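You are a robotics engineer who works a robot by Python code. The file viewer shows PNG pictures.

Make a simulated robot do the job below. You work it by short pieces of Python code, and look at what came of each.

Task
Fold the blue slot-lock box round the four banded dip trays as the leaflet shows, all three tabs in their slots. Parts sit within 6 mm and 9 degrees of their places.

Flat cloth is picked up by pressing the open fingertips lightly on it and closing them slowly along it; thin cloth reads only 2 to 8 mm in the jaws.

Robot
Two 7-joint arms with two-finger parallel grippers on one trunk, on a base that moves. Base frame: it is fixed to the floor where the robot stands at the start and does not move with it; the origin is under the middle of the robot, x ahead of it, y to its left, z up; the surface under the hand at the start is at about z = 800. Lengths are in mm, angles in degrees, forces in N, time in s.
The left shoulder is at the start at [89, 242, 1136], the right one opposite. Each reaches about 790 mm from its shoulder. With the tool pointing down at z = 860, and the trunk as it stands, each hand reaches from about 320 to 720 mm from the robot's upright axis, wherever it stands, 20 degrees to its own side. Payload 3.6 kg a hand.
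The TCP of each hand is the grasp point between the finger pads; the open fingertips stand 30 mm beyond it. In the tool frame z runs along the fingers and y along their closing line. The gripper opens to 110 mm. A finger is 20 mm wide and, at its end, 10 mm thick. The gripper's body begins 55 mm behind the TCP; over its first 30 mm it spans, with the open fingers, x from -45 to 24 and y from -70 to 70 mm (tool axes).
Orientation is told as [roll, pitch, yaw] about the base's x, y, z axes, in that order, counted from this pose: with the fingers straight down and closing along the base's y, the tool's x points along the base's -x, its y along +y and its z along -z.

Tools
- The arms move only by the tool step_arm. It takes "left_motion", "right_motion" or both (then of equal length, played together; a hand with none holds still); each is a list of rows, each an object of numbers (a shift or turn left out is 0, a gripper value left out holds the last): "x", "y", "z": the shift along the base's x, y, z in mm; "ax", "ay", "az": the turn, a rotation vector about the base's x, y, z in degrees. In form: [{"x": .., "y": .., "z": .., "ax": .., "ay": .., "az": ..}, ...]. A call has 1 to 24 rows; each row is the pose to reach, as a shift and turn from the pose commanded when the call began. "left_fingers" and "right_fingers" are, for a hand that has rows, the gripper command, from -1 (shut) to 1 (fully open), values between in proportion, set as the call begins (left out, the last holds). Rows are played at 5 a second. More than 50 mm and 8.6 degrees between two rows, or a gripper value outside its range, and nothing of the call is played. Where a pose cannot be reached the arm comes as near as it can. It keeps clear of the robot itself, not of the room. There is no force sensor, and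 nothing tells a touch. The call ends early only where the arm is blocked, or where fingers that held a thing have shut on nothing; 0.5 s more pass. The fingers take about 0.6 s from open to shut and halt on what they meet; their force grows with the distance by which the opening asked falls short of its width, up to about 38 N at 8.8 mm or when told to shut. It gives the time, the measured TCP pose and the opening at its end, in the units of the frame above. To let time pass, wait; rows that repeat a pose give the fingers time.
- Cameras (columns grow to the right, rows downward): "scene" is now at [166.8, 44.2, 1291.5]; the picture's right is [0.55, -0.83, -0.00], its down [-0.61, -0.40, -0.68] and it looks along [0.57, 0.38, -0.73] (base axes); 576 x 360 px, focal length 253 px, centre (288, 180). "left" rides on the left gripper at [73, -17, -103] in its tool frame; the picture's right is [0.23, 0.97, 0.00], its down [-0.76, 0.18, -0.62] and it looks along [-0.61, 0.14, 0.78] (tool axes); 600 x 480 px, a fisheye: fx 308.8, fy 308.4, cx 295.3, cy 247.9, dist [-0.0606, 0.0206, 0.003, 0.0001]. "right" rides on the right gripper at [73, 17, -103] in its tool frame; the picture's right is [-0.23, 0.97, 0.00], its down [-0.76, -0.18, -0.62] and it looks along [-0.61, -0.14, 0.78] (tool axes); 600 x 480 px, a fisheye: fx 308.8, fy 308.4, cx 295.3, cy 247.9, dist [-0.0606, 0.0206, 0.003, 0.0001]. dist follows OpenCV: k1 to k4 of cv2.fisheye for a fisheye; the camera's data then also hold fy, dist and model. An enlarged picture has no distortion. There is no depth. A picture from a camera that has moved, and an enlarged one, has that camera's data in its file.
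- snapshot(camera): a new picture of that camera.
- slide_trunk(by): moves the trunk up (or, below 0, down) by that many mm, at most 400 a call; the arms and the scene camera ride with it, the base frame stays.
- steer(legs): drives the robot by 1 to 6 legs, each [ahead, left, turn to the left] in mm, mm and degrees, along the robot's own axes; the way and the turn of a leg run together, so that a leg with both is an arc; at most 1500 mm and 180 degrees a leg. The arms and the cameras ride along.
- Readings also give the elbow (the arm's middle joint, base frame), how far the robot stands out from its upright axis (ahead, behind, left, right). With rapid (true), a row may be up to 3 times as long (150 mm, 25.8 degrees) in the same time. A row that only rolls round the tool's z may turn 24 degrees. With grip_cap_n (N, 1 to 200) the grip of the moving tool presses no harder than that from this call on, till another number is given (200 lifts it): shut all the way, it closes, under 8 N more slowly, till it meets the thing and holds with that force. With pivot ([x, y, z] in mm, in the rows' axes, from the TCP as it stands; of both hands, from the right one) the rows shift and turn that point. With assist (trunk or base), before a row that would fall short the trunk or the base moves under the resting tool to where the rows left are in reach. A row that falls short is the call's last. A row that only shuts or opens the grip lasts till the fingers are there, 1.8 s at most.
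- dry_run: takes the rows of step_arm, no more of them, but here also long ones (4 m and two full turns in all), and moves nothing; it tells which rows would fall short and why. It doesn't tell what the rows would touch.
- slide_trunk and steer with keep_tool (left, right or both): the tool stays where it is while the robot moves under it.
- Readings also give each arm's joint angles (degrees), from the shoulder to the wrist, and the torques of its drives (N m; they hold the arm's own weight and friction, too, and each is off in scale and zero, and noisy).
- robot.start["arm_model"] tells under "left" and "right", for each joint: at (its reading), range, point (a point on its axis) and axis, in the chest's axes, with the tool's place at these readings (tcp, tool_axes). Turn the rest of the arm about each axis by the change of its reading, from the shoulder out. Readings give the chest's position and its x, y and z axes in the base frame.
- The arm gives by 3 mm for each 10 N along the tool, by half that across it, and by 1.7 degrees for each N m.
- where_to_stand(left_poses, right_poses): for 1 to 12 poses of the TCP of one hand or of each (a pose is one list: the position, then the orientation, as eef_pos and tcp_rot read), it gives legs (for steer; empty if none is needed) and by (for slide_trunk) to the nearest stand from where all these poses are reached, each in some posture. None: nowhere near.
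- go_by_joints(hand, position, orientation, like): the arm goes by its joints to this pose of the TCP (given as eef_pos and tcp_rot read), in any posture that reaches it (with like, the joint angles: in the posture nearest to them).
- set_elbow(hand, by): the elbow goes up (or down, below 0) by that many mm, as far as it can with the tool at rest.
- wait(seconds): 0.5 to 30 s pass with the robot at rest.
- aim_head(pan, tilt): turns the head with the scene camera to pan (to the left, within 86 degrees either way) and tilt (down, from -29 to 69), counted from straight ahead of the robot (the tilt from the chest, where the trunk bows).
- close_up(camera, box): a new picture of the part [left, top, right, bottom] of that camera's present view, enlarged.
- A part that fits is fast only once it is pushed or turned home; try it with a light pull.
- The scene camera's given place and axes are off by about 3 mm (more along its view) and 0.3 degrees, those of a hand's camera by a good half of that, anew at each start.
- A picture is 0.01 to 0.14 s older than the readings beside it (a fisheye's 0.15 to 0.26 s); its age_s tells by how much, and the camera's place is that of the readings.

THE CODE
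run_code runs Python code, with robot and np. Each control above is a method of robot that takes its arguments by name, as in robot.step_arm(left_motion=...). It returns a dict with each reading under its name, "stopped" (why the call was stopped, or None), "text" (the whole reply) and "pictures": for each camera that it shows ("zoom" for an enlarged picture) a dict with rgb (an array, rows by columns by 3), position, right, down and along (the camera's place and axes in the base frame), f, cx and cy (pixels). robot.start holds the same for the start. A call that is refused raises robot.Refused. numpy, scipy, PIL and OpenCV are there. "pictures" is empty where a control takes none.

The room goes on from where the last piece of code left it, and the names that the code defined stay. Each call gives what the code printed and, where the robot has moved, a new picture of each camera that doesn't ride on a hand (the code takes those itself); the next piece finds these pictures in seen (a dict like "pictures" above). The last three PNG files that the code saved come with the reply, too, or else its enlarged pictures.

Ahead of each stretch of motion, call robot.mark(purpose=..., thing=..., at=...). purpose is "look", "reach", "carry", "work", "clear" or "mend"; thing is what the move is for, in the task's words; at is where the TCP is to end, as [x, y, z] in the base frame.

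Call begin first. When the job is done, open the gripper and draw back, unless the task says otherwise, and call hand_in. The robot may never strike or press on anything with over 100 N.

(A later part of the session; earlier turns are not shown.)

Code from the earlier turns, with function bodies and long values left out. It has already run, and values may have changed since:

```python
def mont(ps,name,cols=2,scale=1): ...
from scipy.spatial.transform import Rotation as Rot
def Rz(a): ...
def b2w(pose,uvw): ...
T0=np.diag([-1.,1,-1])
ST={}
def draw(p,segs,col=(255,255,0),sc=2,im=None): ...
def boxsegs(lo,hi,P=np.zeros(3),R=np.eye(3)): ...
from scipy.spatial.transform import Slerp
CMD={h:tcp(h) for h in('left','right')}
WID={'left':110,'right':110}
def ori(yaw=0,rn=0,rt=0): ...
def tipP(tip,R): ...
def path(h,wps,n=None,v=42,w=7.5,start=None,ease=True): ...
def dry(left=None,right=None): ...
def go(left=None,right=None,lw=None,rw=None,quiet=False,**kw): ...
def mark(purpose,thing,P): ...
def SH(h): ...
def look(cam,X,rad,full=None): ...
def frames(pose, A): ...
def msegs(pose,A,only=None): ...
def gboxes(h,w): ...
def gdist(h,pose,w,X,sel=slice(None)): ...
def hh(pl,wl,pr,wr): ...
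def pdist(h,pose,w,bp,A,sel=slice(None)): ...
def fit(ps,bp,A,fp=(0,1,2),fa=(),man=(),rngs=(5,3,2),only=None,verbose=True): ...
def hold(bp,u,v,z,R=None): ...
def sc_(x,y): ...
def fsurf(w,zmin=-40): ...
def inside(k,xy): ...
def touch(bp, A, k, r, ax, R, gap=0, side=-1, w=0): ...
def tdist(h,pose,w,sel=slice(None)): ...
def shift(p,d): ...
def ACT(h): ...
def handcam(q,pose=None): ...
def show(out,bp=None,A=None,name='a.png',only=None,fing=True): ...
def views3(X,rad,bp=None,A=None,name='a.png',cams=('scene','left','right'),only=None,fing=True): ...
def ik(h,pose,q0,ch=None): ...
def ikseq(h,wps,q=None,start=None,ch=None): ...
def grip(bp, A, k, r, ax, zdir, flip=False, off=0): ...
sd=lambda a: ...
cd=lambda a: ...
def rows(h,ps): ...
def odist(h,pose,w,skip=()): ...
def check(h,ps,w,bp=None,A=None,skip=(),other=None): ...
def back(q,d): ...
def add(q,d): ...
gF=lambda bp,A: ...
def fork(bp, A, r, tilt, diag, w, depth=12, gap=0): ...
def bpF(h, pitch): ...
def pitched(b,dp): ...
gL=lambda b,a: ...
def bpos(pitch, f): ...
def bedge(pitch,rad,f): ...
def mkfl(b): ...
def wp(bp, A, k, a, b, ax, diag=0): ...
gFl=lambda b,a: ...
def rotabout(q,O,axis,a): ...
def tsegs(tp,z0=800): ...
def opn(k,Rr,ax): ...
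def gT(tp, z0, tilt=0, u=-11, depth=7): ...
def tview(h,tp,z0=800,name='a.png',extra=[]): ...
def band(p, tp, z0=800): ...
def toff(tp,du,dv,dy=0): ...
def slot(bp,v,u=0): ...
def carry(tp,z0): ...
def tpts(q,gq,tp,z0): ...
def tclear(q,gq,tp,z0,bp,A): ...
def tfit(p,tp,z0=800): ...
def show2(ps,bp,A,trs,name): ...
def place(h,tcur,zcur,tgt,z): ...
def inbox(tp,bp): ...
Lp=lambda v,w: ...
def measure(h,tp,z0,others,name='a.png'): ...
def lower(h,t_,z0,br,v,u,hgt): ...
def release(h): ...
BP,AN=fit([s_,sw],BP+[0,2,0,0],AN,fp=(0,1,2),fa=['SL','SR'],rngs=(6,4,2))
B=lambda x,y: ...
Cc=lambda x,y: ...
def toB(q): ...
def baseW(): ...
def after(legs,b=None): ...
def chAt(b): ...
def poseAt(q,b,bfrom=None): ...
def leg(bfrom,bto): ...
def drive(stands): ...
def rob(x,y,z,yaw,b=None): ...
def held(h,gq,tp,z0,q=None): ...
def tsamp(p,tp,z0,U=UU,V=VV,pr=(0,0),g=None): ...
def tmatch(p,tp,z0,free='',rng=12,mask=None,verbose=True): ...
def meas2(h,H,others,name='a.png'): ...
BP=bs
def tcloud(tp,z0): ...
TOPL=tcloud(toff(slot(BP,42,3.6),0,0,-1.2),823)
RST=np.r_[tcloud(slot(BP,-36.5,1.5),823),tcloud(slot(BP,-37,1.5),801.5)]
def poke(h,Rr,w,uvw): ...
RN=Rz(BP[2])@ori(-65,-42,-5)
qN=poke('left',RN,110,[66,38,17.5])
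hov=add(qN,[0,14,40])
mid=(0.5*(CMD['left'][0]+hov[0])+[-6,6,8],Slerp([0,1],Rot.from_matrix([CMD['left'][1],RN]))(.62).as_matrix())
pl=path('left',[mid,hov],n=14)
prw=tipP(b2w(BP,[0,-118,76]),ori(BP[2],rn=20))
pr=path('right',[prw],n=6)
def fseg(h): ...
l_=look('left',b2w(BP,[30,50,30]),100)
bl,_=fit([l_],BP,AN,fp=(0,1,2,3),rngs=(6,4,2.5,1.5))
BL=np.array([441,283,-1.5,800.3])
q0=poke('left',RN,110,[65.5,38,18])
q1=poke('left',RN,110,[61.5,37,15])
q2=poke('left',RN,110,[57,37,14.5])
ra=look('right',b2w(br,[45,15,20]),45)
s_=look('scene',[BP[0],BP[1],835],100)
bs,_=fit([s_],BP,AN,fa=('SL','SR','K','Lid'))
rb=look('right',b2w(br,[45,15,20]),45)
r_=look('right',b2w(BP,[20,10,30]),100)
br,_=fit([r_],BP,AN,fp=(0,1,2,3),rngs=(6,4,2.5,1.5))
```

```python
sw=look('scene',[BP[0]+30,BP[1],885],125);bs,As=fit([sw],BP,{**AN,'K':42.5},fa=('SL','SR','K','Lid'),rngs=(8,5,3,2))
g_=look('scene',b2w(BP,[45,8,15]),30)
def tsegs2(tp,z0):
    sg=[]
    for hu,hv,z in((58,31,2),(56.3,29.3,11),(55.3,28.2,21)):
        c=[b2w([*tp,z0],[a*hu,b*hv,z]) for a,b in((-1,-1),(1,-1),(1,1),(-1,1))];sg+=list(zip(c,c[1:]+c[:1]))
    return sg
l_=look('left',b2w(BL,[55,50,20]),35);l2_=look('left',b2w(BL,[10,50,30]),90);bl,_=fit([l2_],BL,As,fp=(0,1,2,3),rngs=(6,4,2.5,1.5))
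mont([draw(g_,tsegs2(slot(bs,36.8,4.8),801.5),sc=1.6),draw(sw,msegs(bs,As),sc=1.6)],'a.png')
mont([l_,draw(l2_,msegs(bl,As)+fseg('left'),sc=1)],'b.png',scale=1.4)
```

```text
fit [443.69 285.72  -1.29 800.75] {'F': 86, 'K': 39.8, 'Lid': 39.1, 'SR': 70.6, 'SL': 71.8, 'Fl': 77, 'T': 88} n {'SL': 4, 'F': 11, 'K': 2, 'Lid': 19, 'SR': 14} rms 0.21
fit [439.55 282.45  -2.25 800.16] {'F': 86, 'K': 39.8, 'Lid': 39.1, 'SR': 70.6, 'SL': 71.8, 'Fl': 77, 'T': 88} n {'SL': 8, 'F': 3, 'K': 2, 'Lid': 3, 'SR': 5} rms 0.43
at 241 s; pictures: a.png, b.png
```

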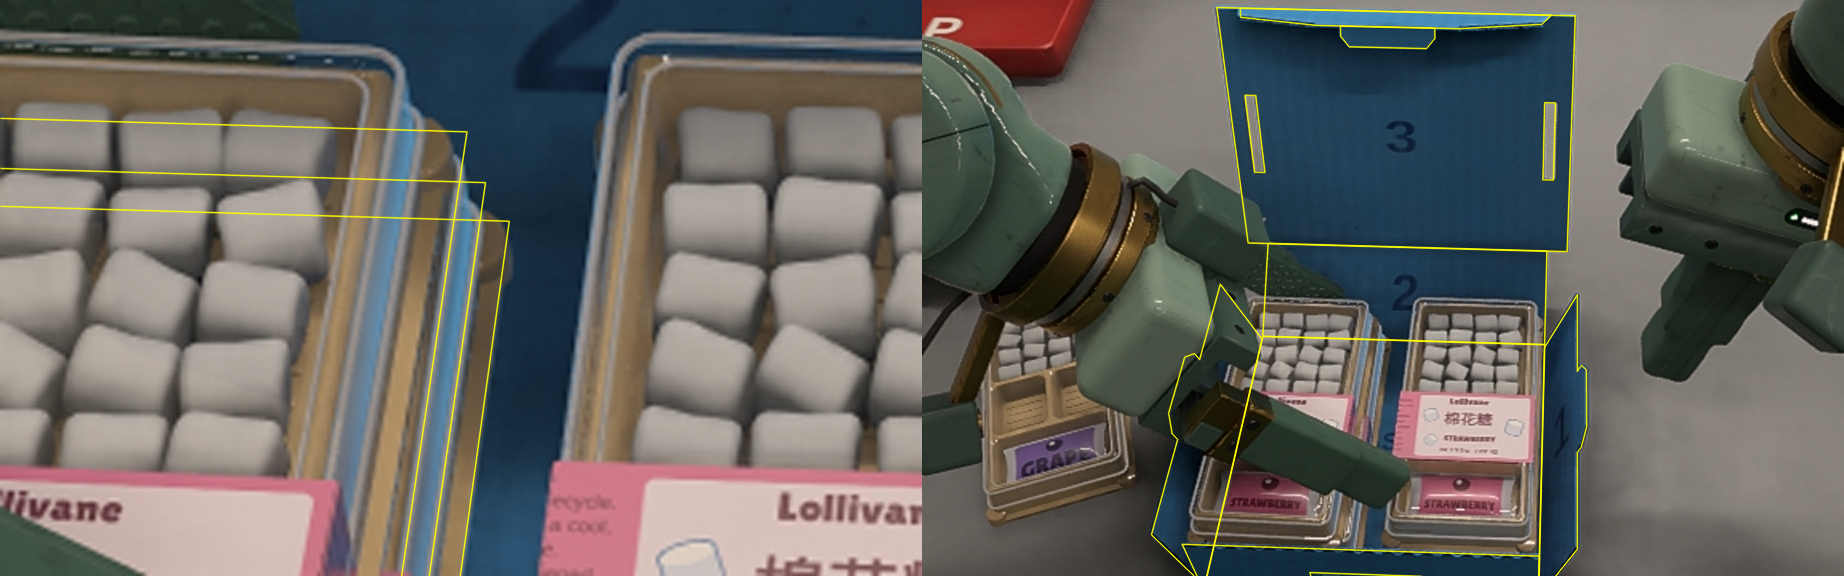

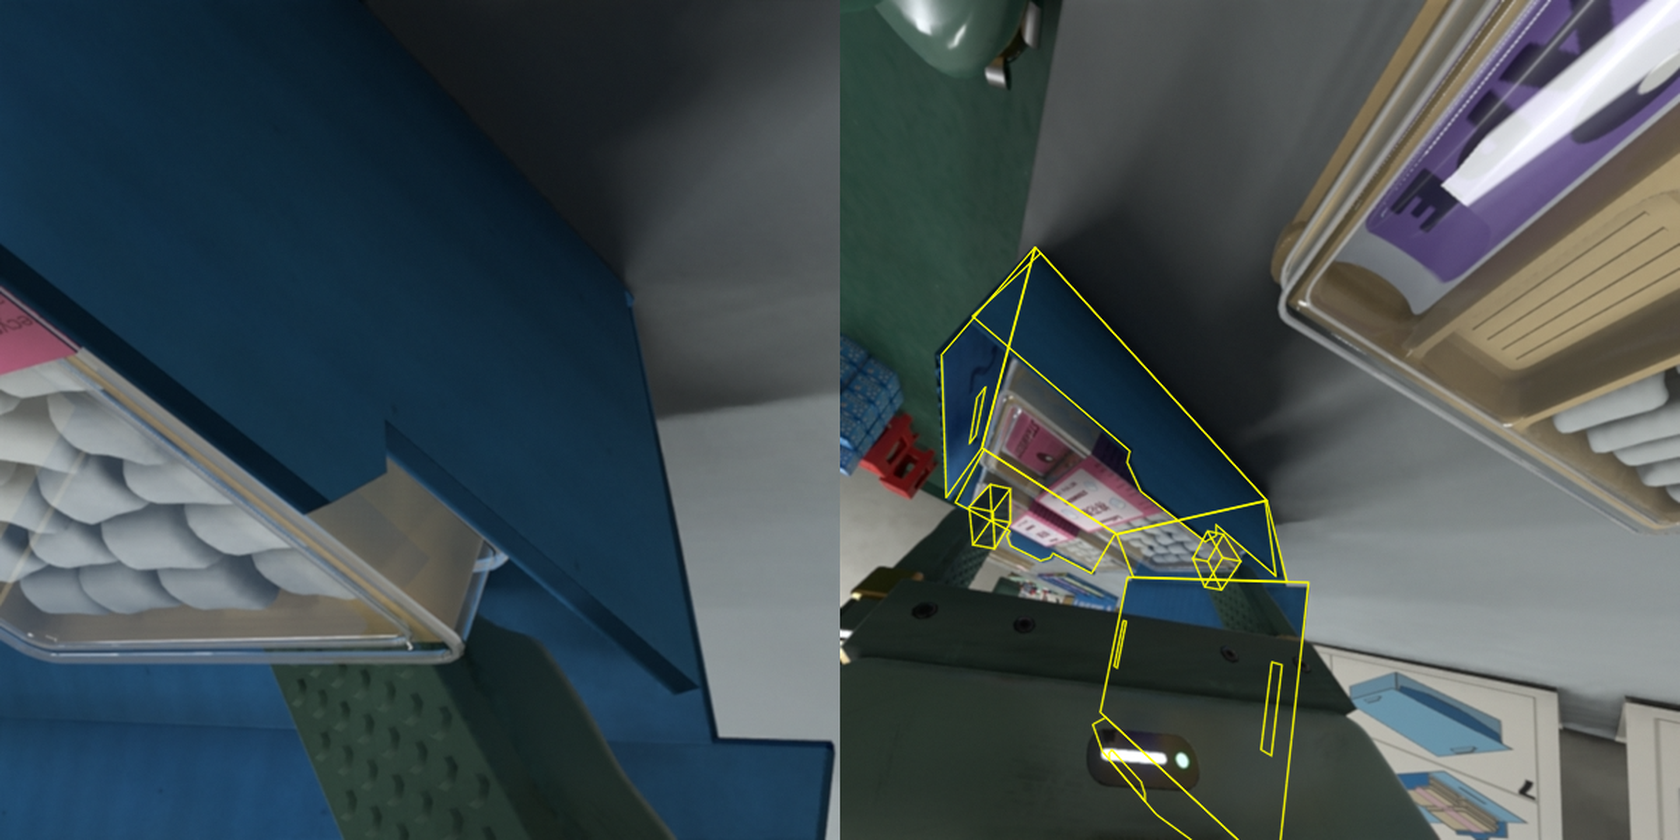

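```python
AN.update(As);BP=bs
q=CMD['left'];ax=np.cross(q[1][:,2],[-1,0,0]);ax/=np.linalg.norm(ax);c=b2w(BL,[54,68,44])
def rq(q,c,ax,a):
    Q=Rot.from_rotvec(np.array(ax)*a,degrees=True).as_matrix();return (c+Q@(q[0]-c),Q@q[1])
ps=[add(rq(q,c,ax,6*k),[-.6*k,0,0]) for k in(.35,.75,1)];check('left',ps,110,BL,AN);print([round(float(gdist('left',ps[-1],110,X,slice(1,2))),1) for X in(TOPL,RST)],[round(float(gdist('left',ps[-1],110,X,slice(0,1))),1) for X in(TOPL,RST)])
go(left=ps)
sw=look('scene',[BP[0]+30,BP[1],885],125);bs,As=fit([sw],BP,AN,fa=('SL','SR','K','Lid'),rngs=(8,5,3,2))
g2=look('scene',b2w(BP,[45,8,15]),30)
mont([draw(g2,tsegs2(slot(bs,36.8,4.8),801.5),sc=1.6),draw(sw,msegs(bs,As),sc=1.6)],'a.png')
```

```text
0 [454. 297. 835.] tab 12.6 ('grape', 32) [('K', 7.1), ('SL', 8.7), ('B', 12.0)]
1 [452. 298. 836.] tab 12.3 ('grape', 34) [('K', 8.0), ('SL', 8.8), ('B', 11.3)]
2 [451. 299. 837.] tab 12.1 ('grape', 36) [('K', 8.7), ('SL', 8.8), ('B', 11.0)]
[10.4, 9.8] [-5.0, 27.7]
left cmd [451.84 318.76 859.52] err [ 1.13  0.99 -1.22] [-0.06  0.16  0.07] w 110.2 q [77.4, 45.1, -82.7, 99.2, 121.1, -61.8, -9.4] tq [14.34, 0.7, 6.56, 1.75, 0.2, 0.47, 0.01]
fit [443.57 285.74  -1.24 800.75] {'F': 86, 'K': 40.1, 'Lid': 38.7, 'SR': 70.7, 'SL': 71.3, 'Fl': 77, 'T': 88} n {'SL': 5, 'F': 11, 'K': 2, 'Lid': 19, 'SR': 14} rms 0.23
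at 242 s; pictures: scene, a.png
```

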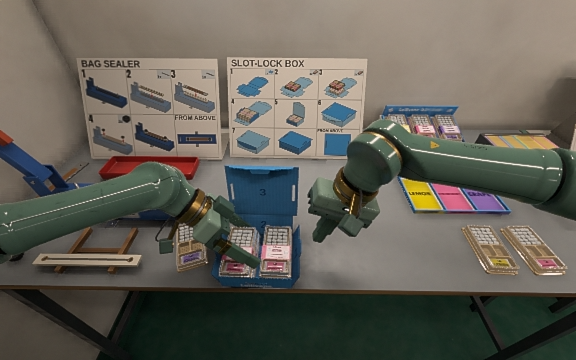

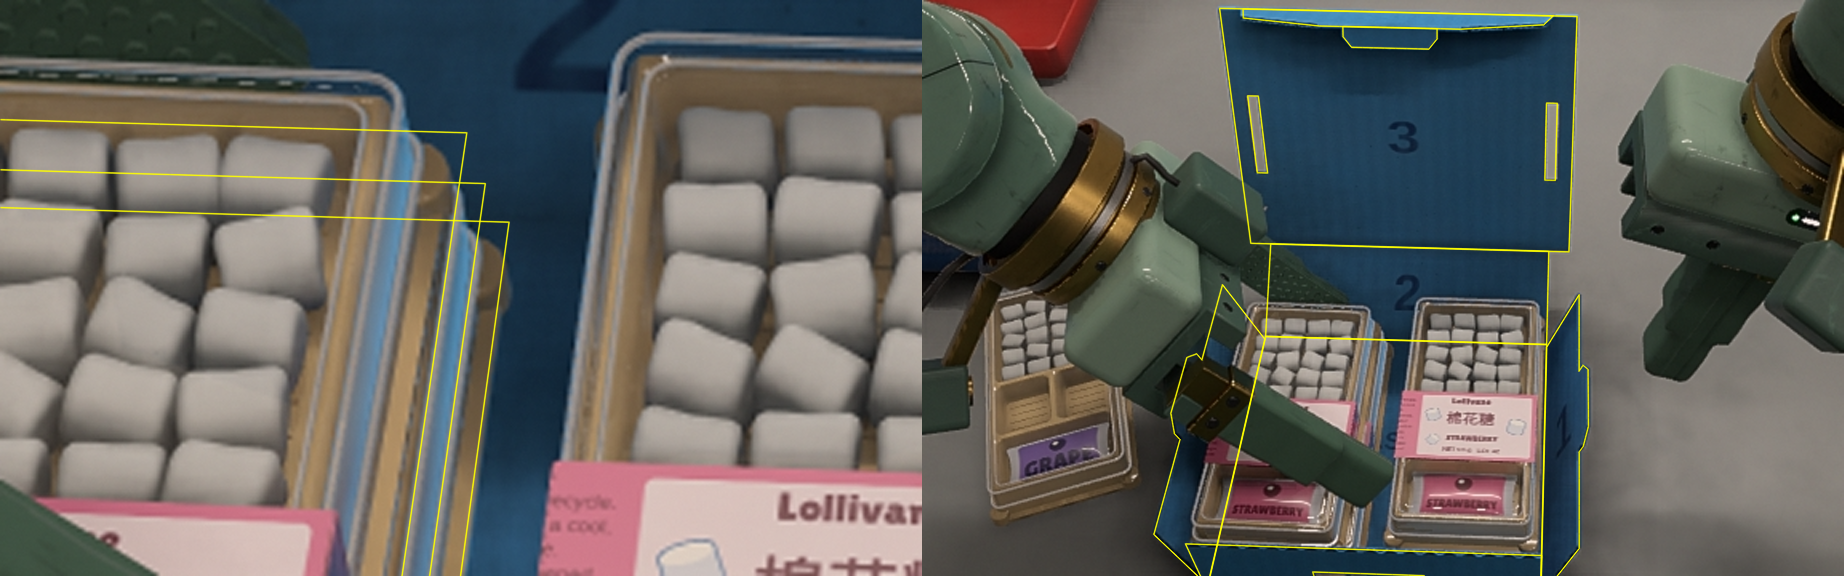

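```python
AN.update(As);BP=bs;q=CMD['left']
RL=Rz(BP[2])@ori(0,-20);RR=Rz(BP[2])@ori(0,20);BL=np.array([440.5,282.5,BP[2],800.3]);BR=np.array([441.6,285.75,BP[2],801])
sl0=touch(BL,AN,'SL',35,0,RL,gap=7);sr0=touch(BR,AN,'SR',35,0,RR,gap=7)
up=tipP(b2w(BL,[0,112,72]),RL)
mid=(0.5*(q[0]+[0,14,42]+up[0])+[-4,0,10],Slerp([0,1],Rot.from_matrix([q[1],RL]))(.42).as_matrix())
p1=[add(q,[3,0,1]),add(q,[5,4,12]),add(q,[5,9,28]),add(q,[3,14,44])]
check('left',p1,110,BL,AN)
p2=path('left',[mid,up,sl0],start=p1[-1],n=15)
check('left',p2[:3],110,BL,AN);check('left',p2,0,BL,AN)
```

```text
0 [454. 299. 838.] tab 13.1 ('grape', 37) [('K', 7.1), ('SL', 11.2), ('B', 12.5)]
1 [456. 303. 849.] tab 24.1 ('grape', 48) [('K', 13.9), ('SL', 15.9), ('Lid', 16.7)]
2 [456. 308. 865.] tab 40.1 ('grape', 64) [('Lid', 19.8), ('SL', 22.3), ('K', 26.2)]
3 [454. 313. 881.] tab 56.1 ('grape', 80) [('Fl', 22.9), ('Lid', 24.8), ('SL', 28.9)]
0 [452. 317. 882.] tab 56.2 ('grape', 77) [('SL', 23.2), ('Lid', 27.2), ('Fl', 28.7)]
1 [450. 326. 884.] tab 56.4 ('grape', 66) [('SL', 14.8), ('Lid', 35.5), ('Fl', 40.6)]
2 [448. 334. 885.] tab 56.5 ('grape', 57) [('SL', 14.8), ('Lid', 41.5), ('K', 51.0)]
0 [452. 317. 882.] tab 73.5 ('grape', 84) [('Fl', 31.8), ('Lid', 37.8), ('SL', 44.6)]
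1 [450. 326. 884.] tab 75.3 ('grape', 85) [('SL', 39.4), ('Fl', 41.4), ('Lid', 43.1)]
2 [448. 334. 885.] tab 76.7 ('grape', 78) [('SL', 34.0), ('Lid', 50.9), ('Fl', 52.3)]
3 [446. 341. 886.] tab 77.7 ('grape', 73) [('SL', 29.7), ('Lid', 59.8), ('Fl', 62.8)]
4 [445. 348. 886.] tab 78.1 ('grape', 68) [('SL', 26.7), ('F', 68.5), ('Lid', 68.9)]
5 [444. 355. 886.] tab 78.1 ('grape', 63) [('SL', 25.1), ('F', 68.5), ('Lid', 77.5)]
6 [444. 363. 885.] tab 77.8 ('grape', 59) [('SL', 25.1), ('F', 68.9), ('B', 80.0)]
7 [444. 371. 884.] tab 77.2 ('grape', 55) [('SL', 27.1), ('F', 69.7), ('B', 81.9)]
8 [444. 378. 882.] tab 76.2 ('grape', 52) [('SL', 29.3), ('F', 70.8), ('B', 83.9)]
9 [444. 385. 880.] tab 74.9 ('grape', 49) [('SL', 30.4), ('F', 71.9), ('Fl', 82.9)]
10 [444. 390. 878.] tab 73.0 ('grape', 47) [('SL', 30.2), ('F', 72.7), ('Fl', 78.0)]
11 [443. 393. 875.] tab 70.7 ('grape', 45) [('SL', 28.8), ('Fl', 71.9), ('F', 72.6)]
12 [443. 393. 867.] tab 63.3 ('grape', 37) [('SL', 21.8), ('Fl', 67.4), ('F', 69.2)]
13 [443. 385. 841.] tab 37.5 ('grape', 14) [('SL', 7.1), ('B', 49.0), ('F', 60.7)]
14 [443. 380. 828.] tab 24.3 ('grape', 11) [('SL', 6.4), ('B', 35.3), ('F', 58.3)]
at 242 s; pictures: none, as the robot has not moved
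```

```python
mark('clear','banded dip trays',p1[-1][0]);go(left=p1,quiet=True)
mark('reach','side walls of the box',sl0[0])
p2=path('left',[mid,up],n=12,ease=False);p2+=path('left',[sl0],start=up,n=4)
pr=[CMD['right']]*10+path('right',[sr0],n=6)
go(left=p2,right=pr,lw=0)
def both(name='a.png',fa=('SL','SR'),c=(0,0,35),rad=105,only=None):
    global BP,BL,BR
    sw=look('scene',b2w(BP,[25,0,80]),125);BP,As=fit([sw],BP,AN,fa=fa,rngs=(8,5,3,2));AN.update(As)
    l_=look('left',b2w(BL,c),rad);r_=look('right',b2w(BR,c),rad)
    BL,_=fit([l_],BL,AN,fp=(0,1,2,3),rngs=(6,4,2.5,1.5),only=only);BR,_=fit([r_],BR,AN,fp=(0,1,2,3),rngs=(6,4,2.5,1.5),only=only)
    mont([draw(sw,msegs(BP,AN),sc=2.2)],name,cols=1);mont([draw(l_,msegs(BL,AN)+fseg('left'),sc=1.45),draw(r_,msegs(BR,AN)+fseg('right'),sc=1.45)],'b.png');return sw,l_,r_
sw,l_,r_=both()
```

```text
left cmd [442.84 390.27 855.95] err [ 0.94  1.77 -2.45] [-0.   -0.    0.24] w 0.2 q [95.1, 49.1, -100.8, 105.6, 113.9, -70.6, 70.9] tq [14.0, -0.49, 6.83, -0.14, 0.16, 0.26, -0.08]
right cmd [439.26 177.7  856.36] err [-0.56 -0.85  0.74] [0.2  0.2  0.14] w 0.0 q [87.4, 30.1, -90.9, 102.6, -119.4, 77.5, -128.4] tq [13.39, -0.35, 5.85, 0.89, 0.14, -0.4, 0.03]
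fit [443.84 285.71  -1.29 800.75] {'F': 86, 'K': 40.1, 'Lid': 38.7, 'SR': 70.6, 'SL': 71.5, 'Fl': 77, 'T': 88} n {'SL': 15, 'F': 12, 'K': 4, 'Lid': 19, 'SR': 10} rms 0.26
fit [442.43 283.14  -2.66 801.28] {'F': 86, 'K': 40.1, 'Lid': 38.7, 'SR': 70.6, 'SL': 71.5, 'Fl': 77, 'T': 88} n {'SL': 1, 'F': 5, 'K': 2, 'Lid': 4, 'SR': 9} rms 0.26
fit [442.01 286.38  -0.98 799.5 ] {'F': 86, 'K': 40.1, 'Lid': 38.7, 'SR': 70.6, 'SL': 71.5, 'Fl': 77, 'T': 88} n {'SL': 8, 'F': 12, 'K': 2, 'Lid': 7, 'SR': 7} rms 0.26
at 247 s; pictures: scene, a.png, b.png
```

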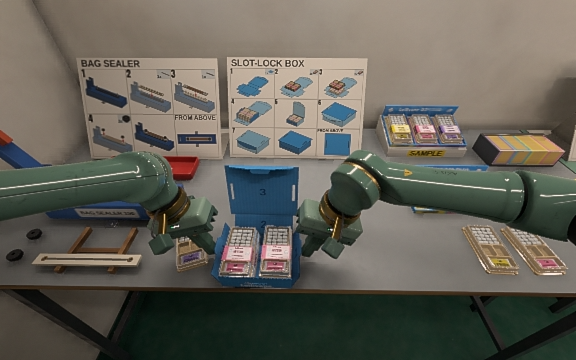

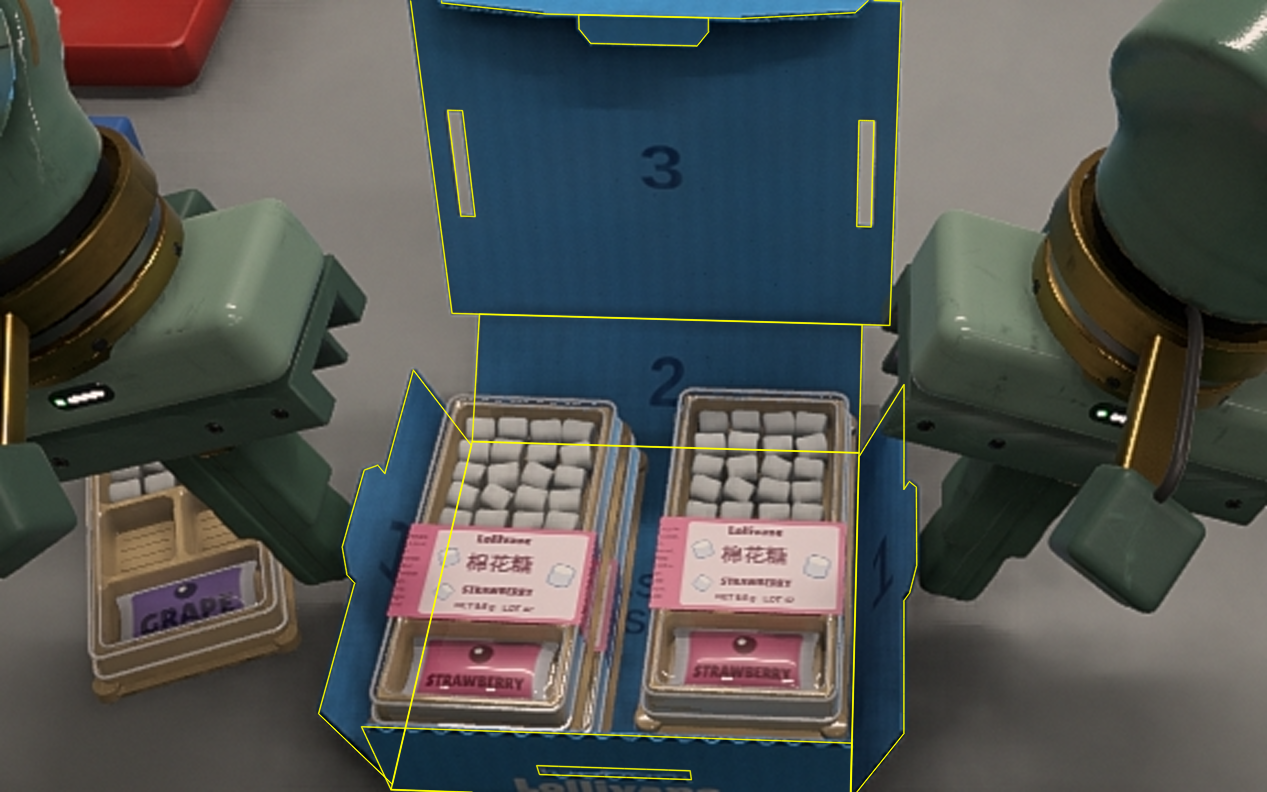

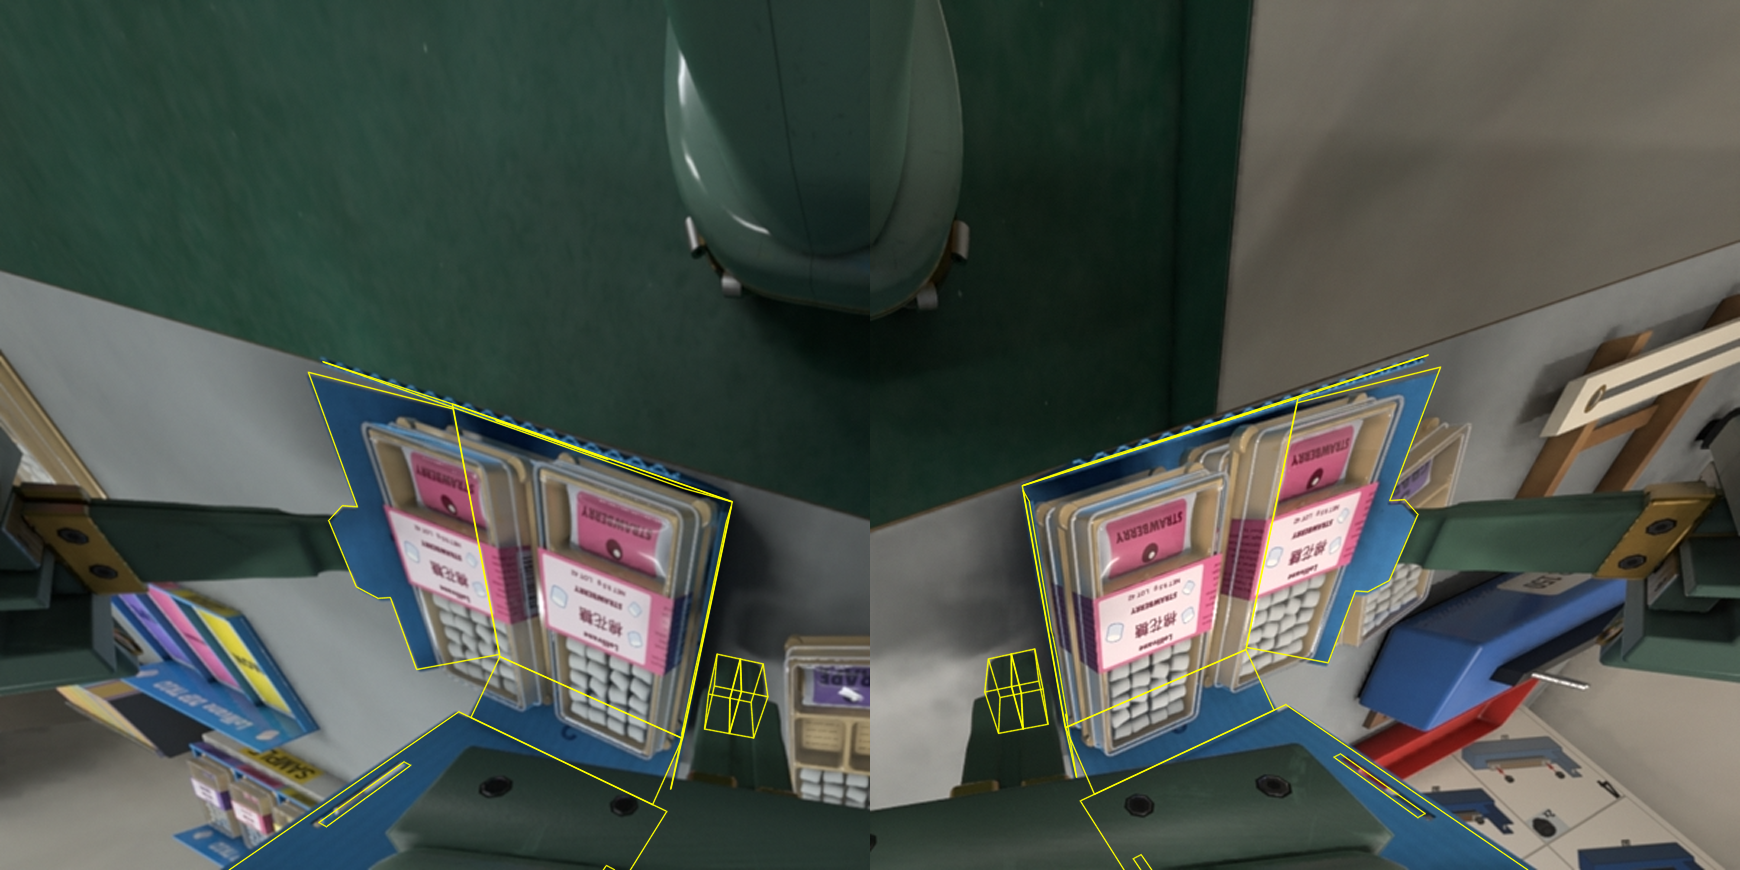

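```python
BL[2]=BR[2]=BP[2]
angs=[71.5,77,84,90,94.5,97]
pl=[touch(BL,{**AN,'SL':a},'SL',36,0,RL) for a in angs];pr=[touch(BR,{**AN,'SR':a},'SR',36,0,RR) for a in angs]
print(hh(pl[-1],0,pr[-1],0),dry(left=pl,right=pr))
mark('work','side walls of the box',pl[-1][0]);go(left=pl,right=pr)
AN.update(SL=95,SR=95);sw,l_,r_=both()
s_=look('scene',[BP[0],BP[1],835],100)
for v,u in((35,-3),(-35,1.5)): tt,_=tmatch(s_,slot(BP,v,u),823);print(inbox(tt,BP))
```

```text
95.34390028463555 every row is in reach
left cmd [444.33 368.09 866.38] err [ 1.19  1.57 -0.58] [-0.   -0.    0.24] w 0.2 q [96.5, 45.9, -100.6, 105.8, 114.1, -71.2, 74.7] tq [15.27, -0.15, 6.94, -0.15, 0.1, 0.25, 0.0]
right cmd [440.11 201.44 864.6 ] err [-1.64 -0.79  0.3 ] [0.2  0.2  0.14] w 0.0 q [88.4, 26.2, -90.7, 100.8, -119.7, 78.4, -126.6] tq [13.67, -0.71, 5.72, 0.88, 0.18, -0.55, 0.07]
fit [443.69 285.2   -0.95 800.75] {'F': 86, 'K': 40.1, 'Lid': 38.7, 'SR': 98.3, 'SL': 85.9, 'Fl': 77, 'T': 88} n {'SL': 3, 'F': 16, 'K': 1, 'Lid': 10, 'SR': 8} rms 0.21
fit [441.44 282.43  -1.85 800.75] {'F': 86, 'K': 40.1, 'Lid': 38.7, 'SR': 98.3, 'SL': 85.9, 'Fl': 77, 'T': 88} n {'F': 8, 'K': 1, 'Lid': 4, 'SR': 6} rms 0.20
fit [442.67 287.59  -0.95 793.45] {'F': 86, 'K': 40.1, 'Lid': 38.7, 'SR': 98.3, 'SL': 85.9, 'Fl': 77, 'T': 88} n {'SL': 6, 'F': 10, 'Lid': 3, 'SR': 5} rms 0.28
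match [440.69 319.78  -1.15 823.     0.     0.  ] ncc 0.95
[-3.57 34.52 -0.2 ]
match [444.78 251.79  -1.04 823.     0.     0.  ] ncc 0.94
[  1.64 -33.38  -0.09]
at 248 s; pictures: scene, a.png, b.png
```

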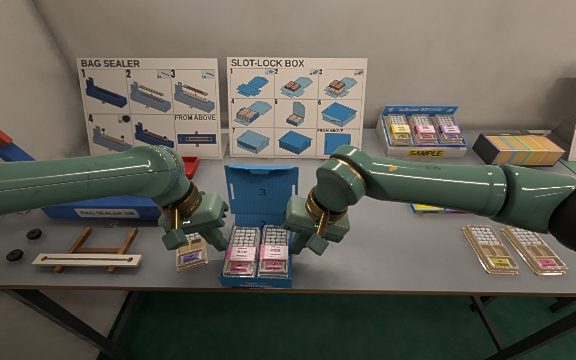

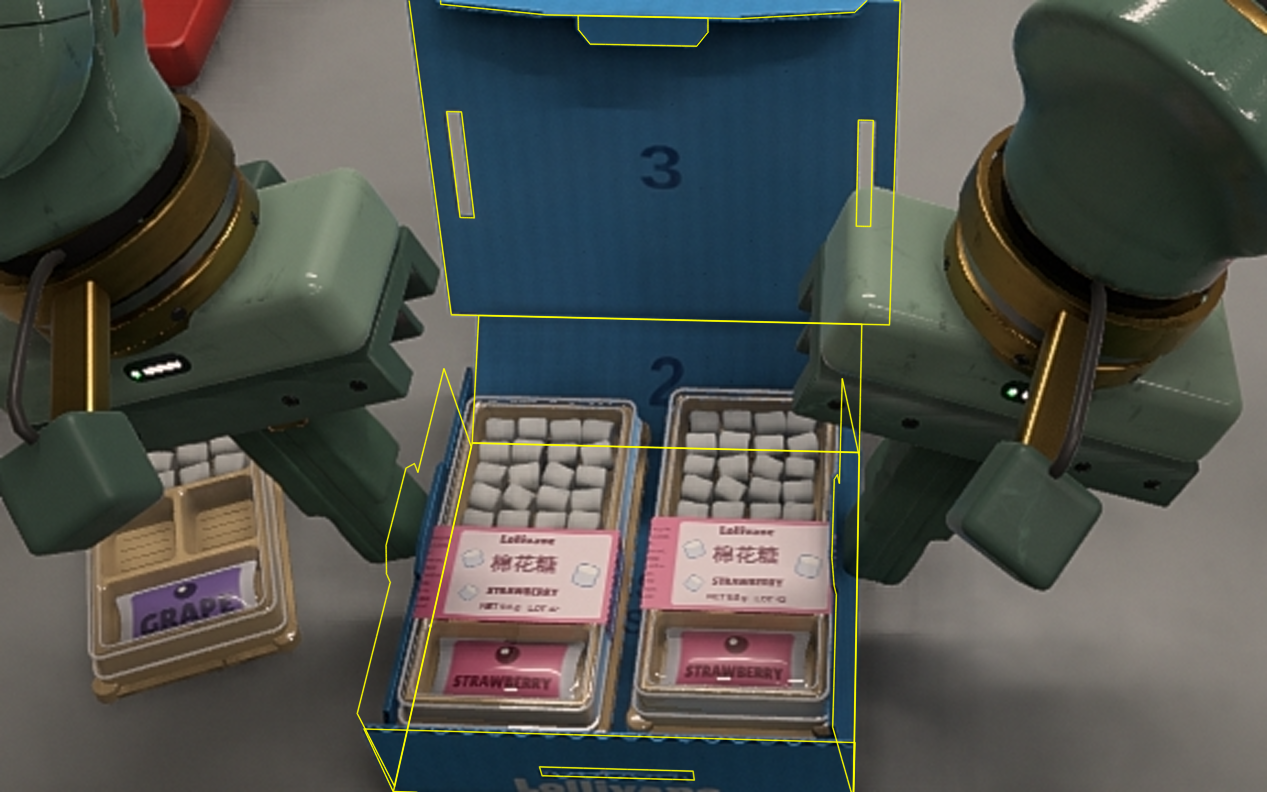

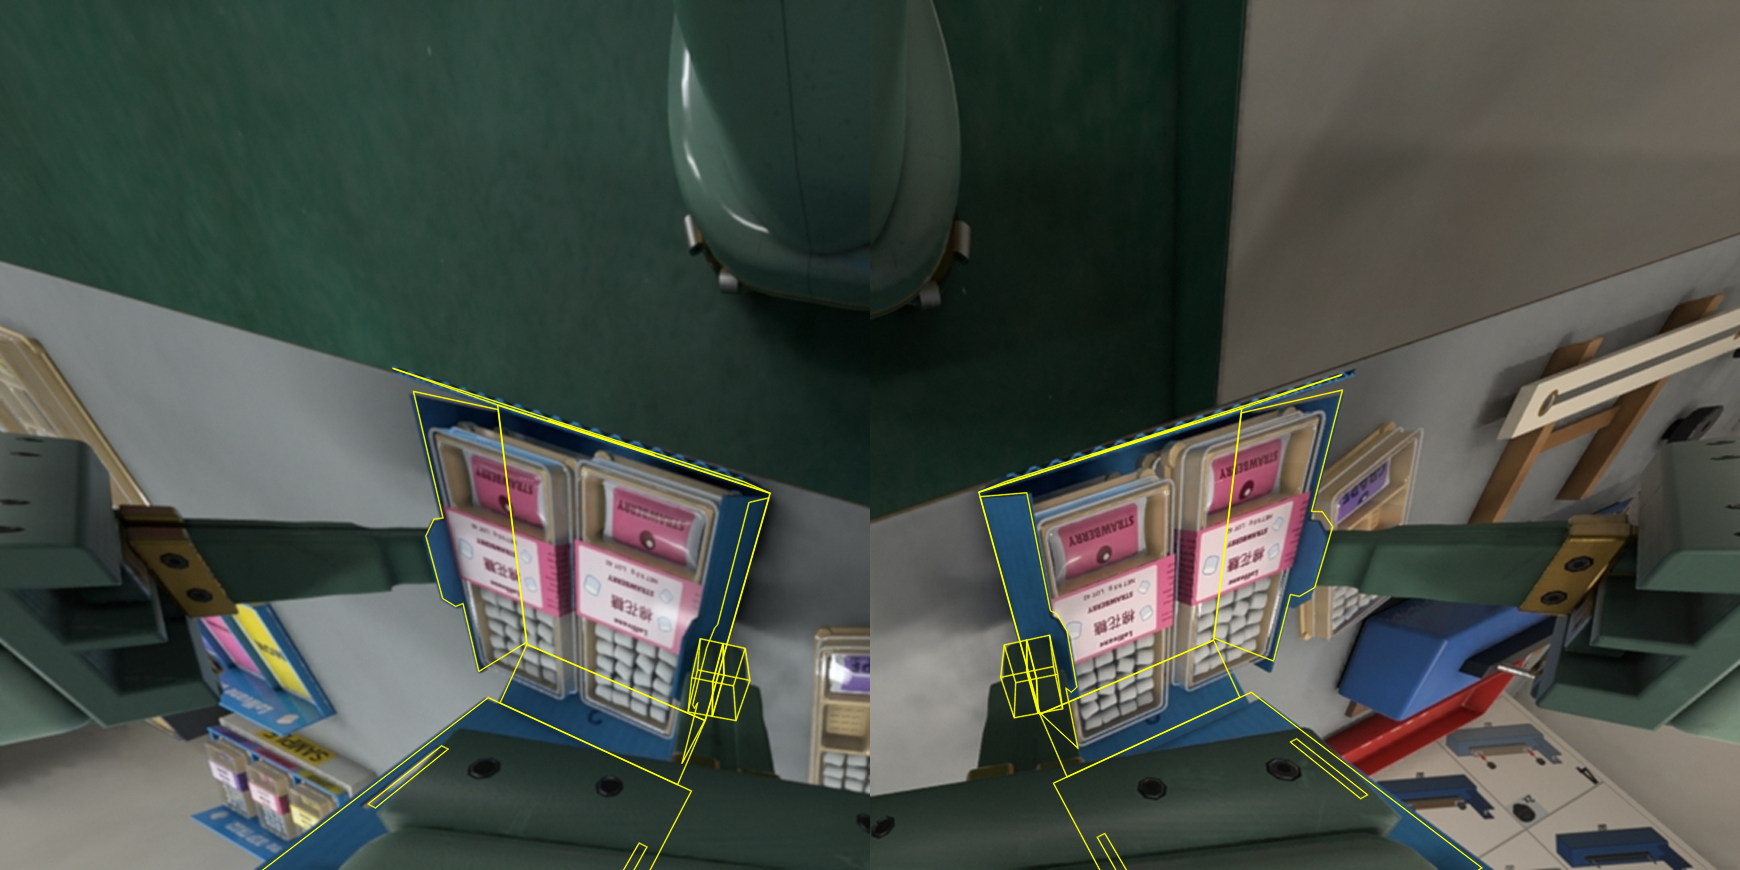

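```python
AN.update(SL=96,SR=98);BP=np.array([443.8,285.6,-1.25,800.75]);BL=np.array([441.5,282.6,-1.25,800.7]);BR=np.array([442,286.3,-1.25,800])
RV0=Rz(BP[2])@ori(0);RF=Rz(BP[2])@ori(0,45,-38);A0={**AN,'SL':90,'SR':90}
def lidq(bp,K,Ld,r=62,gap=0):
    o,M=frames(bp,{**AN,'K':K,'Lid':Ld})['Lid'];e=o+M@[r,0,-.75-gap];return tipP(e+Rz(bp[2])@[10,0,0],Rz(bp[2])@T0)
qL=CMD['left'];qR=CMD['right']
pl=[add(qL,[0,6,0]),add(qL,[0,18,4])];pl+=path('left',[tipP(b2w(BL,[60,135,85]),Rz(BP[2])@ori(0,-10)),tipP(b2w(BL,[135,132,97]),Rz(BP[2])@ori(0,-3)),tipP(b2w(BL,[146,90,98]),RV0),tipP(b2w(BL,[144,0,97]),RV0)],start=pl[-1],n=14)
f0=touch(BR,A0,'F',25,45,RF,gap=14);print('f0',f0[0]+30*RF[:,2])
pr=[add(qR,[0,-6,0]),add(qR,[-3,-16,2])];pr+=path('right',[tipP(b2w(BR,[-70,-104,38]),Rz(BP[2])@ori(0,35,-22)),tipP(b2w(BR,[-96,-80,29]),Rz(BP[2])@ori(0,42,-33)),f0],start=pr[-1],n=14)
WID['right']=0;check('left',pl,50,BL,A0,other=pr);check('right',pr,0,BR,A0)
print(dry(left=pl,right=pr));ikseq('right',[('f0',f0)]);ikseq('left',[('b',pl[-1]),('end',lidq(BL,91,89))])
for K,Ld in((91,74),(91,79),(91,89)):
    A={**A0,'K':K,'Lid':Ld,'F':91};q=touch(BR,A,'F',25,45,RF);o,M=frames(BR,A)['T'];print(K,Ld,'tabtip',(o+9*M[:,0]-[BR[0],BR[1],BR[3]])@Rz(BR[2]),pdist('right',q,0,BR,A),hh(lidq(BL,K,Ld),50,q,0))
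```

```text
f0 [351.94 243.25 823.31]
0 [444. 364. 838.] tab 26.2 ('grape', 6) [('SL', 7.2), ('B', 44.9), ('F', 57.2)] hh 107
1 [444. 376. 842.] tab 30.2 ('grape', 4) [('SL', -2.7), ('B', 49.3), ('F', 57.2)] hh 129
2 [452. 385. 851.] tab 40.0 ('grape', 14) [('SL', 5.5), ('Fl', 57.9), ('B', 58.4)] hh 141
3 [468. 400. 866.] tab 56.4 ('grape', 30) [('SL', 24.0), ('Fl', 45.5), ('Lid', 54.9)] hh 162
4 [485. 411. 878.] tab 69.9 ('grape', 44) [('Fl', 36.2), ('Lid', 42.0), ('SL', 42.2)] hh 178
5 [504. 416. 886.] tab 79.5 ('grape', 53) [('Lid', 30.3), ('Fl', 30.6), ('SL', 55.3)] hh 191
6 [528. 417. 891.] tab 86.0 ('sealer', 51) [('Lid', 25.1), ('Fl', 29.6), ('SL', 60.1)] hh 206
7 [556. 415. 895.] tab 91.4 ('sealer', 52) [('Lid', 17.8), ('Fl', 27.9), ('T', 67.0)] hh 223
8 [576. 413. 897.] tab 95.1 ('sealer', 56) [('Lid', 14.9), ('Fl', 24.6), ('T', 62.2)] hh 231
9 [585. 401. 898.] tab 97.1 ('sealer', 67) [('Lid', 6.4), ('Fl', 15.2), ('T', 50.8)] hh 230
10 [589. 375. 899.] tab 98.5 ('grape', 86) [('Lid', 10.1), ('Fl', 10.1), ('T', 30.2)] hh 217
11 [589. 352. 899.] tab 98.7 ('grape', 96) [('Lid', 10.7), ('Fl', 10.7), ('T', 24.8)] hh 207
12 [589. 329. 899.] tab 98.6 ('grape', 110) [('Lid', 10.9), ('Fl', 10.9), ('T', 24.8)] hh 198
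13 [588. 305. 898.] tab 98.3 ('grape', 127) [('Lid', 10.3), ('Fl', 10.3), ('T', 24.2)] hh 186
14 [586. 288. 898.] tab 97.9 ('grape', 140) [('Lid', 9.2), ('Fl', 9.2), ('T', 23.0)] hh 176
15 [585. 279. 898.] tab 97.7 ('grape', 146) [('Lid', 8.4), ('Fl', 8.4), ('T', 22.2)] hh 172
0 [440. 206. 836.] tab 33.0 ('grape', 185) [('SR', 1.0), ('B', 37.3), ('F', 56.0)]
1 [437. 196. 838.] tab 35.0 ('grape', 195) [('SR', 11.2), ('B', 42.6), ('F', 54.6)]
2 [431. 193. 839.] tab 34.7 ('grape', 198) [('SR', 14.3), ('B', 43.8), ('F', 49.9)]
3 [421. 188. 839.] tab 34.1 ('grape', 203) [('SR', 18.7), ('F', 42.2), ('B', 45.5)]
4 [411. 185. 839.] tab 33.4 ('grape', 206) [('SR', 21.6), ('F', 35.5), ('B', 46.8)]
5 [402. 184. 839.] tab 32.7 ('grape', 209) [('SR', 23.3), ('F', 30.0), ('B', 47.5)]
6 [393. 183. 839.] tab 31.8 ('grape', 211) [('SR', 24.1), ('F', 26.1), ('B', 47.6)]
7 [384. 183. 838.] tab 30.9 ('grape', 213) [('F', 24.1), ('SR', 24.2), ('B', 47.4)]
8 [376. 183. 838.] tab 31.6 ('grape', 214) [('F', 24.5), ('SR', 25.5), ('B', 47.8)]
9 [368. 184. 838.] tab 33.2 ('grape', 216) [('F', 25.9), ('SR', 27.0), ('B', 49.2)]
10 [358. 188. 836.] tab 34.7 ('grape', 215) [('F', 25.2), ('SR', 26.8), ('B', 49.5)]
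11 [349. 195. 833.] tab 35.9 ('grape', 211) [('F', 23.4), ('SR', 26.6), ('B', 47.7)]
12 [344. 205. 830.] tab 36.3 ('grape', 204) [('F', 22.0), ('SR', 26.3), ('B', 43.0)]
13 [346. 219. 827.] tab 33.3 ('grape', 191) [('F', 19.1), ('SR', 23.5), ('B', 34.3)]
14 [349. 235. 824.] tab 29.2 ('grape', 174) [('F', 16.3), ('SR', 21.0), ('B', 28.5)]
15 [352. 243. 823.] tab 26.7 ('grape', 166) [('F', 14.1), ('SR', 22.2), ('B', 26.1)]
right hand would fall short: row 10, 11, 12, 13, 14, 15, 16 (row 10: joint 5 at its end (1 is at the shoulder); short by 5.0 mm and 2.0 degrees; another posture of the arm reaches the last pose; with assist the robot looks for a place from which the rows are in reach)
f0 [ -11.    2.  -23.  129. -163.   57. -171.] err 51.0 elbow [-40. -28. 835.] wrist [224.  76. 895.]
b [ 104.    5. -102.   51.  131. -100.   74.] err 0.0 elbow [ 361.  460. 1147.] wrist [ 585.  279. 1118.]
end [ 105.   20. -107.   96.  118.  -88.   99.] err 0.0 elbow [ 349.  541. 1145.] wrist [ 453.  282. 1067.]
91 74 tabtip [-68.61  -0.    52.28] {'B': 19.1, 'K': 127.0, 'SL': 103.9, 'F': 0.6, 'SR': 10.3, 'Lid': 28.1, 'Fl': 9.3, 'T': 27.7} 54.42095471864905
91 79 tabtip [-68.71  -0.    40.76] {'B': 19.1, 'K': 127.0, 'SL': 103.9, 'F': 0.6, 'SR': 10.3, 'Lid': 18.1, 'Fl': 3.1, 'T': 19.7} 50.29374235543863
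91 89 tabtip [-65.9   -0.    17.92] {'B': 19.1, 'K': 127.0, 'SL': 103.9, 'F': 0.6, 'SR': 10.3, 'Lid': 2.8, 'Fl': -5.7, 'T': 15.8} 42.39886962485808
at 248 s; pictures: scene
```

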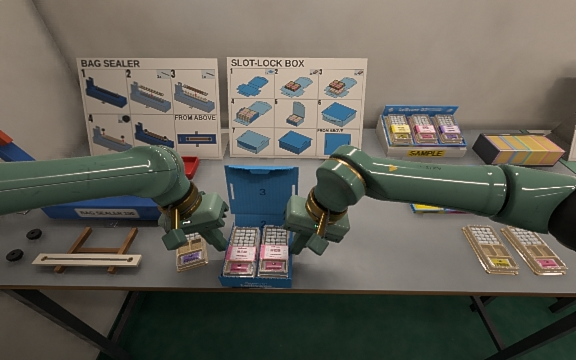

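```python
import io,contextlib
def ikq(h,w):
    q=np.array(ST[h+'_joint angles'],float);em=0
    for p_ in path(h,[w],v=50,w=15,ease=False): q,e=ik(h,p_,q);em=max(em,e)
    return np.round(q),round(em,1)
for rt in(-20,-26,-32):
  for rn in(20,32,45):
    for yaw in(-20,0):
        Rr=Rz(BP[2])@ori(yaw,rn,rt);A={**A0,'K':91,'Lid':79,'F':91};q=touch(BR,A,'F',22,56,Rr);c=touch.c.copy()
        print(rt,rn,yaw,ikq('right',add(q,[-16,0,0])),'c',np.round(c),{k:v for k,v in pdist('right',q,0,BR,A).items() if k in('Fl','Lid')},round(hh(lidq(BL,91,89),50,q,0)),tdist('right',q,0))
```

```text
-20 20 -20 (array([  90.,   22., -106.,  129., -163.,   86.,  -63.]), np.float64(0.1)) c [28. 52.] {'Lid': 8.6, 'Fl': -1.6} 10 20.8
-20 20 0 (array([  90.,   22., -105.,  129., -163.,   87.,  -84.]), np.float64(0.0)) c [22. 67.] {'Lid': 10.2, 'Fl': -1.3} 3 20.9
-20 32 -20 (array([  96.,   27., -114.,  131., -163.,   64.,  -47.]), np.float64(7.9)) c [29. 53.] {'Lid': 9.3, 'Fl': -1.6} 32 18.4
-20 32 0 (array([  96.,   27., -114.,  131., -163.,   64.,  -67.]), np.float64(7.2)) c [20. 66.] {'Lid': 10.5, 'Fl': -1.1} 29 19.0
-20 45 -20 (array([  49.,   39.,  -72.,  131., -163.,   64.,  -84.]), np.float64(11.1)) c [30. 55.] {'Lid': 11.3, 'Fl': 3.8} 51 16.0
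-20 45 0 (array([  49.,   39.,  -72.,  131., -163.,   64., -104.]), np.float64(10.4)) c [18. 65.] {'Lid': 11.8, 'Fl': 0.4} 52 17.1
-26 20 -20 (array([ 115.,    5., -130.,  131., -163.,   71.,  -25.]), np.float64(0.6)) c [30. 52.] {'Lid': 12.0, 'Fl': 0.3} 14 21.3
-26 20 0 (array([ 114.,    6., -129.,  130., -163.,   71.,  -47.]), np.float64(0.5)) c [23. 67.] {'Lid': 13.6, 'Fl': 0.7} 3 20.9
-26 32 -20 (array([ 105.,   20., -122.,  131., -163.,   64.,  -35.]), np.float64(23.5)) c [30. 54.] {'Lid': 12.8, 'Fl': 0.1} 36 18.7
-26 32 0 (array([ 105.,   20., -122.,  131., -163.,   64.,  -56.]), np.float64(22.9)) c [21. 67.] {'Lid': 13.9, 'Fl': 1.1} 29 19.1
-26 45 -20 (array([  39.,   38.,  -63.,  131., -163.,   64.,  -92.]), np.float64(28.1)) c [30. 56.] {'Lid': 14.8, 'Fl': 4.7} 55 16.3
-26 45 0 (array([  40.,   38.,  -63.,  131., -163.,   64., -112.]), np.float64(27.4)) c [18. 66.] {'Lid': 15.3, 'Fl': 2.1} 52 17.3
-32 20 -20 (array([ 129.,  -14., -140.,  131., -163.,   65.,    2.]), np.float64(7.2)) c [31. 53.] {'Lid': 15.0, 'Fl': 2.4} 18 21.4
-32 20 0 (array([ 129.,  -13., -140.,  130., -163.,   64.,  -19.]), np.float64(7.1)) c [24. 67.] {'Lid': 16.7, 'Fl': 2.6} 9 20.6
-32 32 -20 (array([ 121.,    0., -134.,  131., -163.,   64.,   -9.]), np.float64(35.6)) c [31. 55.] {'Lid': 15.7, 'Fl': 2.3} 40 19.1
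-32 32 0 (array([ 121.,    1., -134.,  130., -163.,   64.,  -30.]), np.float64(35.3)) c [21. 67.] {'Lid': 16.8, 'Fl': 3.5} 29 19.0
-32 45 -20 (array([  15.,   28.,  -41.,  131., -163.,   64., -116.]), np.float64(43.0)) c [31. 57.] {'Lid': 17.8, 'Fl': 5.8} 58 16.5
-32 45 0 (array([  16.,   29.,  -42.,  130., -163.,   64., -134.]), np.float64(42.5)) c [19. 67.] {'Lid': 18.1, 'Fl': 4.3} 52 17.4
at 248 s; pictures: none, as the robot has not moved
```

```python
for rt in(-8,-12,-16):
  for rn in(45,52,60):
    for yaw in(-20,0):
        Rr=Rz(BP[2])@ori(yaw,rn,rt);A={**A0,'K':91,'Lid':79,'F':91};q=touch(BR,A,'F',22,58,Rr);c=touch.c.copy()
        A2={**A,'Lid':89,'Fl':92};q2=touch(BR,A2,'Fl',14,-48,Rr);c2=touch.c.copy()
        print(rt,rn,yaw,*ikq('right',add(q,[-16,0,0])),'c',np.round(c),{k:v for k,v in pdist('right',q,0,BR,A).items() if k in('Fl','Lid')},round(hh(lidq(BL,91,89),50,q2,0)),tdist('right',q,0),'| flap c',np.round(c2),pdist('right',q2,0,BR,A2)['Lid'])
```

```text
-8 45 -20 [  60.   41.  -79.  127. -144.   57.  -87.] 0.0 c [28. 55.] {'Lid': 6.3, 'Fl': 3.4} 32 15.4 | flap c [  9. -45.] 1.5
-8 45 0 [  64.   41.  -83.  126. -143.   54. -104.] 0.0 c [16. 66.] {'Lid': 3.6, 'Fl': 1.8} 35 16.1 | flap c [  6. -42.] 1.0
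-8 52 -20 [  54.   43.  -76.  126. -139.   47.  -90.] 0.0 c [28. 56.] {'Lid': 11.5, 'Fl': 6.5} 42 14.4 | flap c [  9. -46.] 1.6
-8 52 0 [  59.   44.  -81.  125. -139.   44. -106.] 0.0 c [15. 65.] {'Lid': 8.0, 'Fl': 5.1} 40 15.2 | flap c [  6. -43.] 1.0
-8 60 -20 [  49.   45.  -74.  123. -129.   35.  -96.] 0.0 c [28. 57.] {'Lid': 17.1, 'Fl': 10.3} 55 7.1 | flap c [  8. -47.] 2.0
-8 60 0 [  54.   46.  -79.  123. -129.   31. -112.] 0.0 c [14. 64.] {'Lid': 13.7, 'Fl': 9.3} 49 14.2 | flap c [  5. -44.] 1.2
-12 45 -20 [  58.   41.  -79.  129. -153.   59.  -82.] 0.0 c [28. 56.] {'Lid': 7.6, 'Fl': 3.9} 37 15.7 | flap c [  8. -46.] 2.1
-12 45 0 [  62.   41.  -83.  129. -153.   56.  -99.] 0.0 c [17. 67.] {'Lid': 6.4, 'Fl': 1.8} 40 16.5 | flap c [  6. -42.] 1.5
-12 52 -20 [  51.   43.  -74.  128. -149.   49.  -85.] 0.0 c [29. 56.] {'Lid': 12.5, 'Fl': 7.1} 47 14.6 | flap c [  8. -46.] 2.3
-12 52 0 [  56.   44.  -80.  127. -149.   46. -100.] 0.0 c [16. 66.] {'Lid': 9.5, 'Fl': 5.2} 46 15.5 | flap c [  5. -43.] 1.5
-12 60 -20 [  45.   45.  -71.  126. -141.   36.  -89.] 0.0 c [29. 57.] {'Lid': 18.0, 'Fl': 10.9} 59 12.1 | flap c [  8. -47.] 2.8
-12 60 0 [  49.   46.  -76.  125. -142.   33. -104.] 0.0 c [15. 65.] {'Lid': 14.5, 'Fl': 9.5} 55 14.6 | flap c [  5. -45.] 1.6
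-16 45 -20 [  56.   40.  -79.  131. -162.   62.  -78.] 0.0 c [29. 56.] {'Lid': 9.5, 'Fl': 4.5} 40 15.9 | flap c [  8. -46.] 2.6
-16 45 0 [  61.   41.  -84.  131. -162.   59.  -94.] 0.0 c [17. 67.] {'Lid': 9.2, 'Fl': 1.8} 40 16.8 | flap c [  5. -43.] 1.8
-16 52 -20 [  48.   43.  -73.  130. -159.   51.  -80.] 0.0 c [29. 57.] {'Lid': 13.6, 'Fl': 7.8} 49 14.8 | flap c [  8. -47.] 2.9
-16 52 0 [  53.   43.  -78.  129. -160.   48.  -95.] 0.0 c [16. 66.] {'Lid': 11.4, 'Fl': 5.4} 51 15.8 | flap c [  5. -44.] 1.8
-16 60 -20 [  40.   44.  -68.  128. -152.   38.  -83.] 0.0 c [29. 58.] {'Lid': 18.8, 'Fl': 11.6} 61 13.7 | flap c [  7. -48.] 3.4
-16 60 0 [  45.   45.  -73.  127. -154.   36.  -98.] 0.0 c [15. 65.] {'Lid': 15.6, 'Fl': 9.7} 60 14.8 | flap c [  4. -45.] 1.9
at 248 s; pictures: none, as the robot has not moved
```

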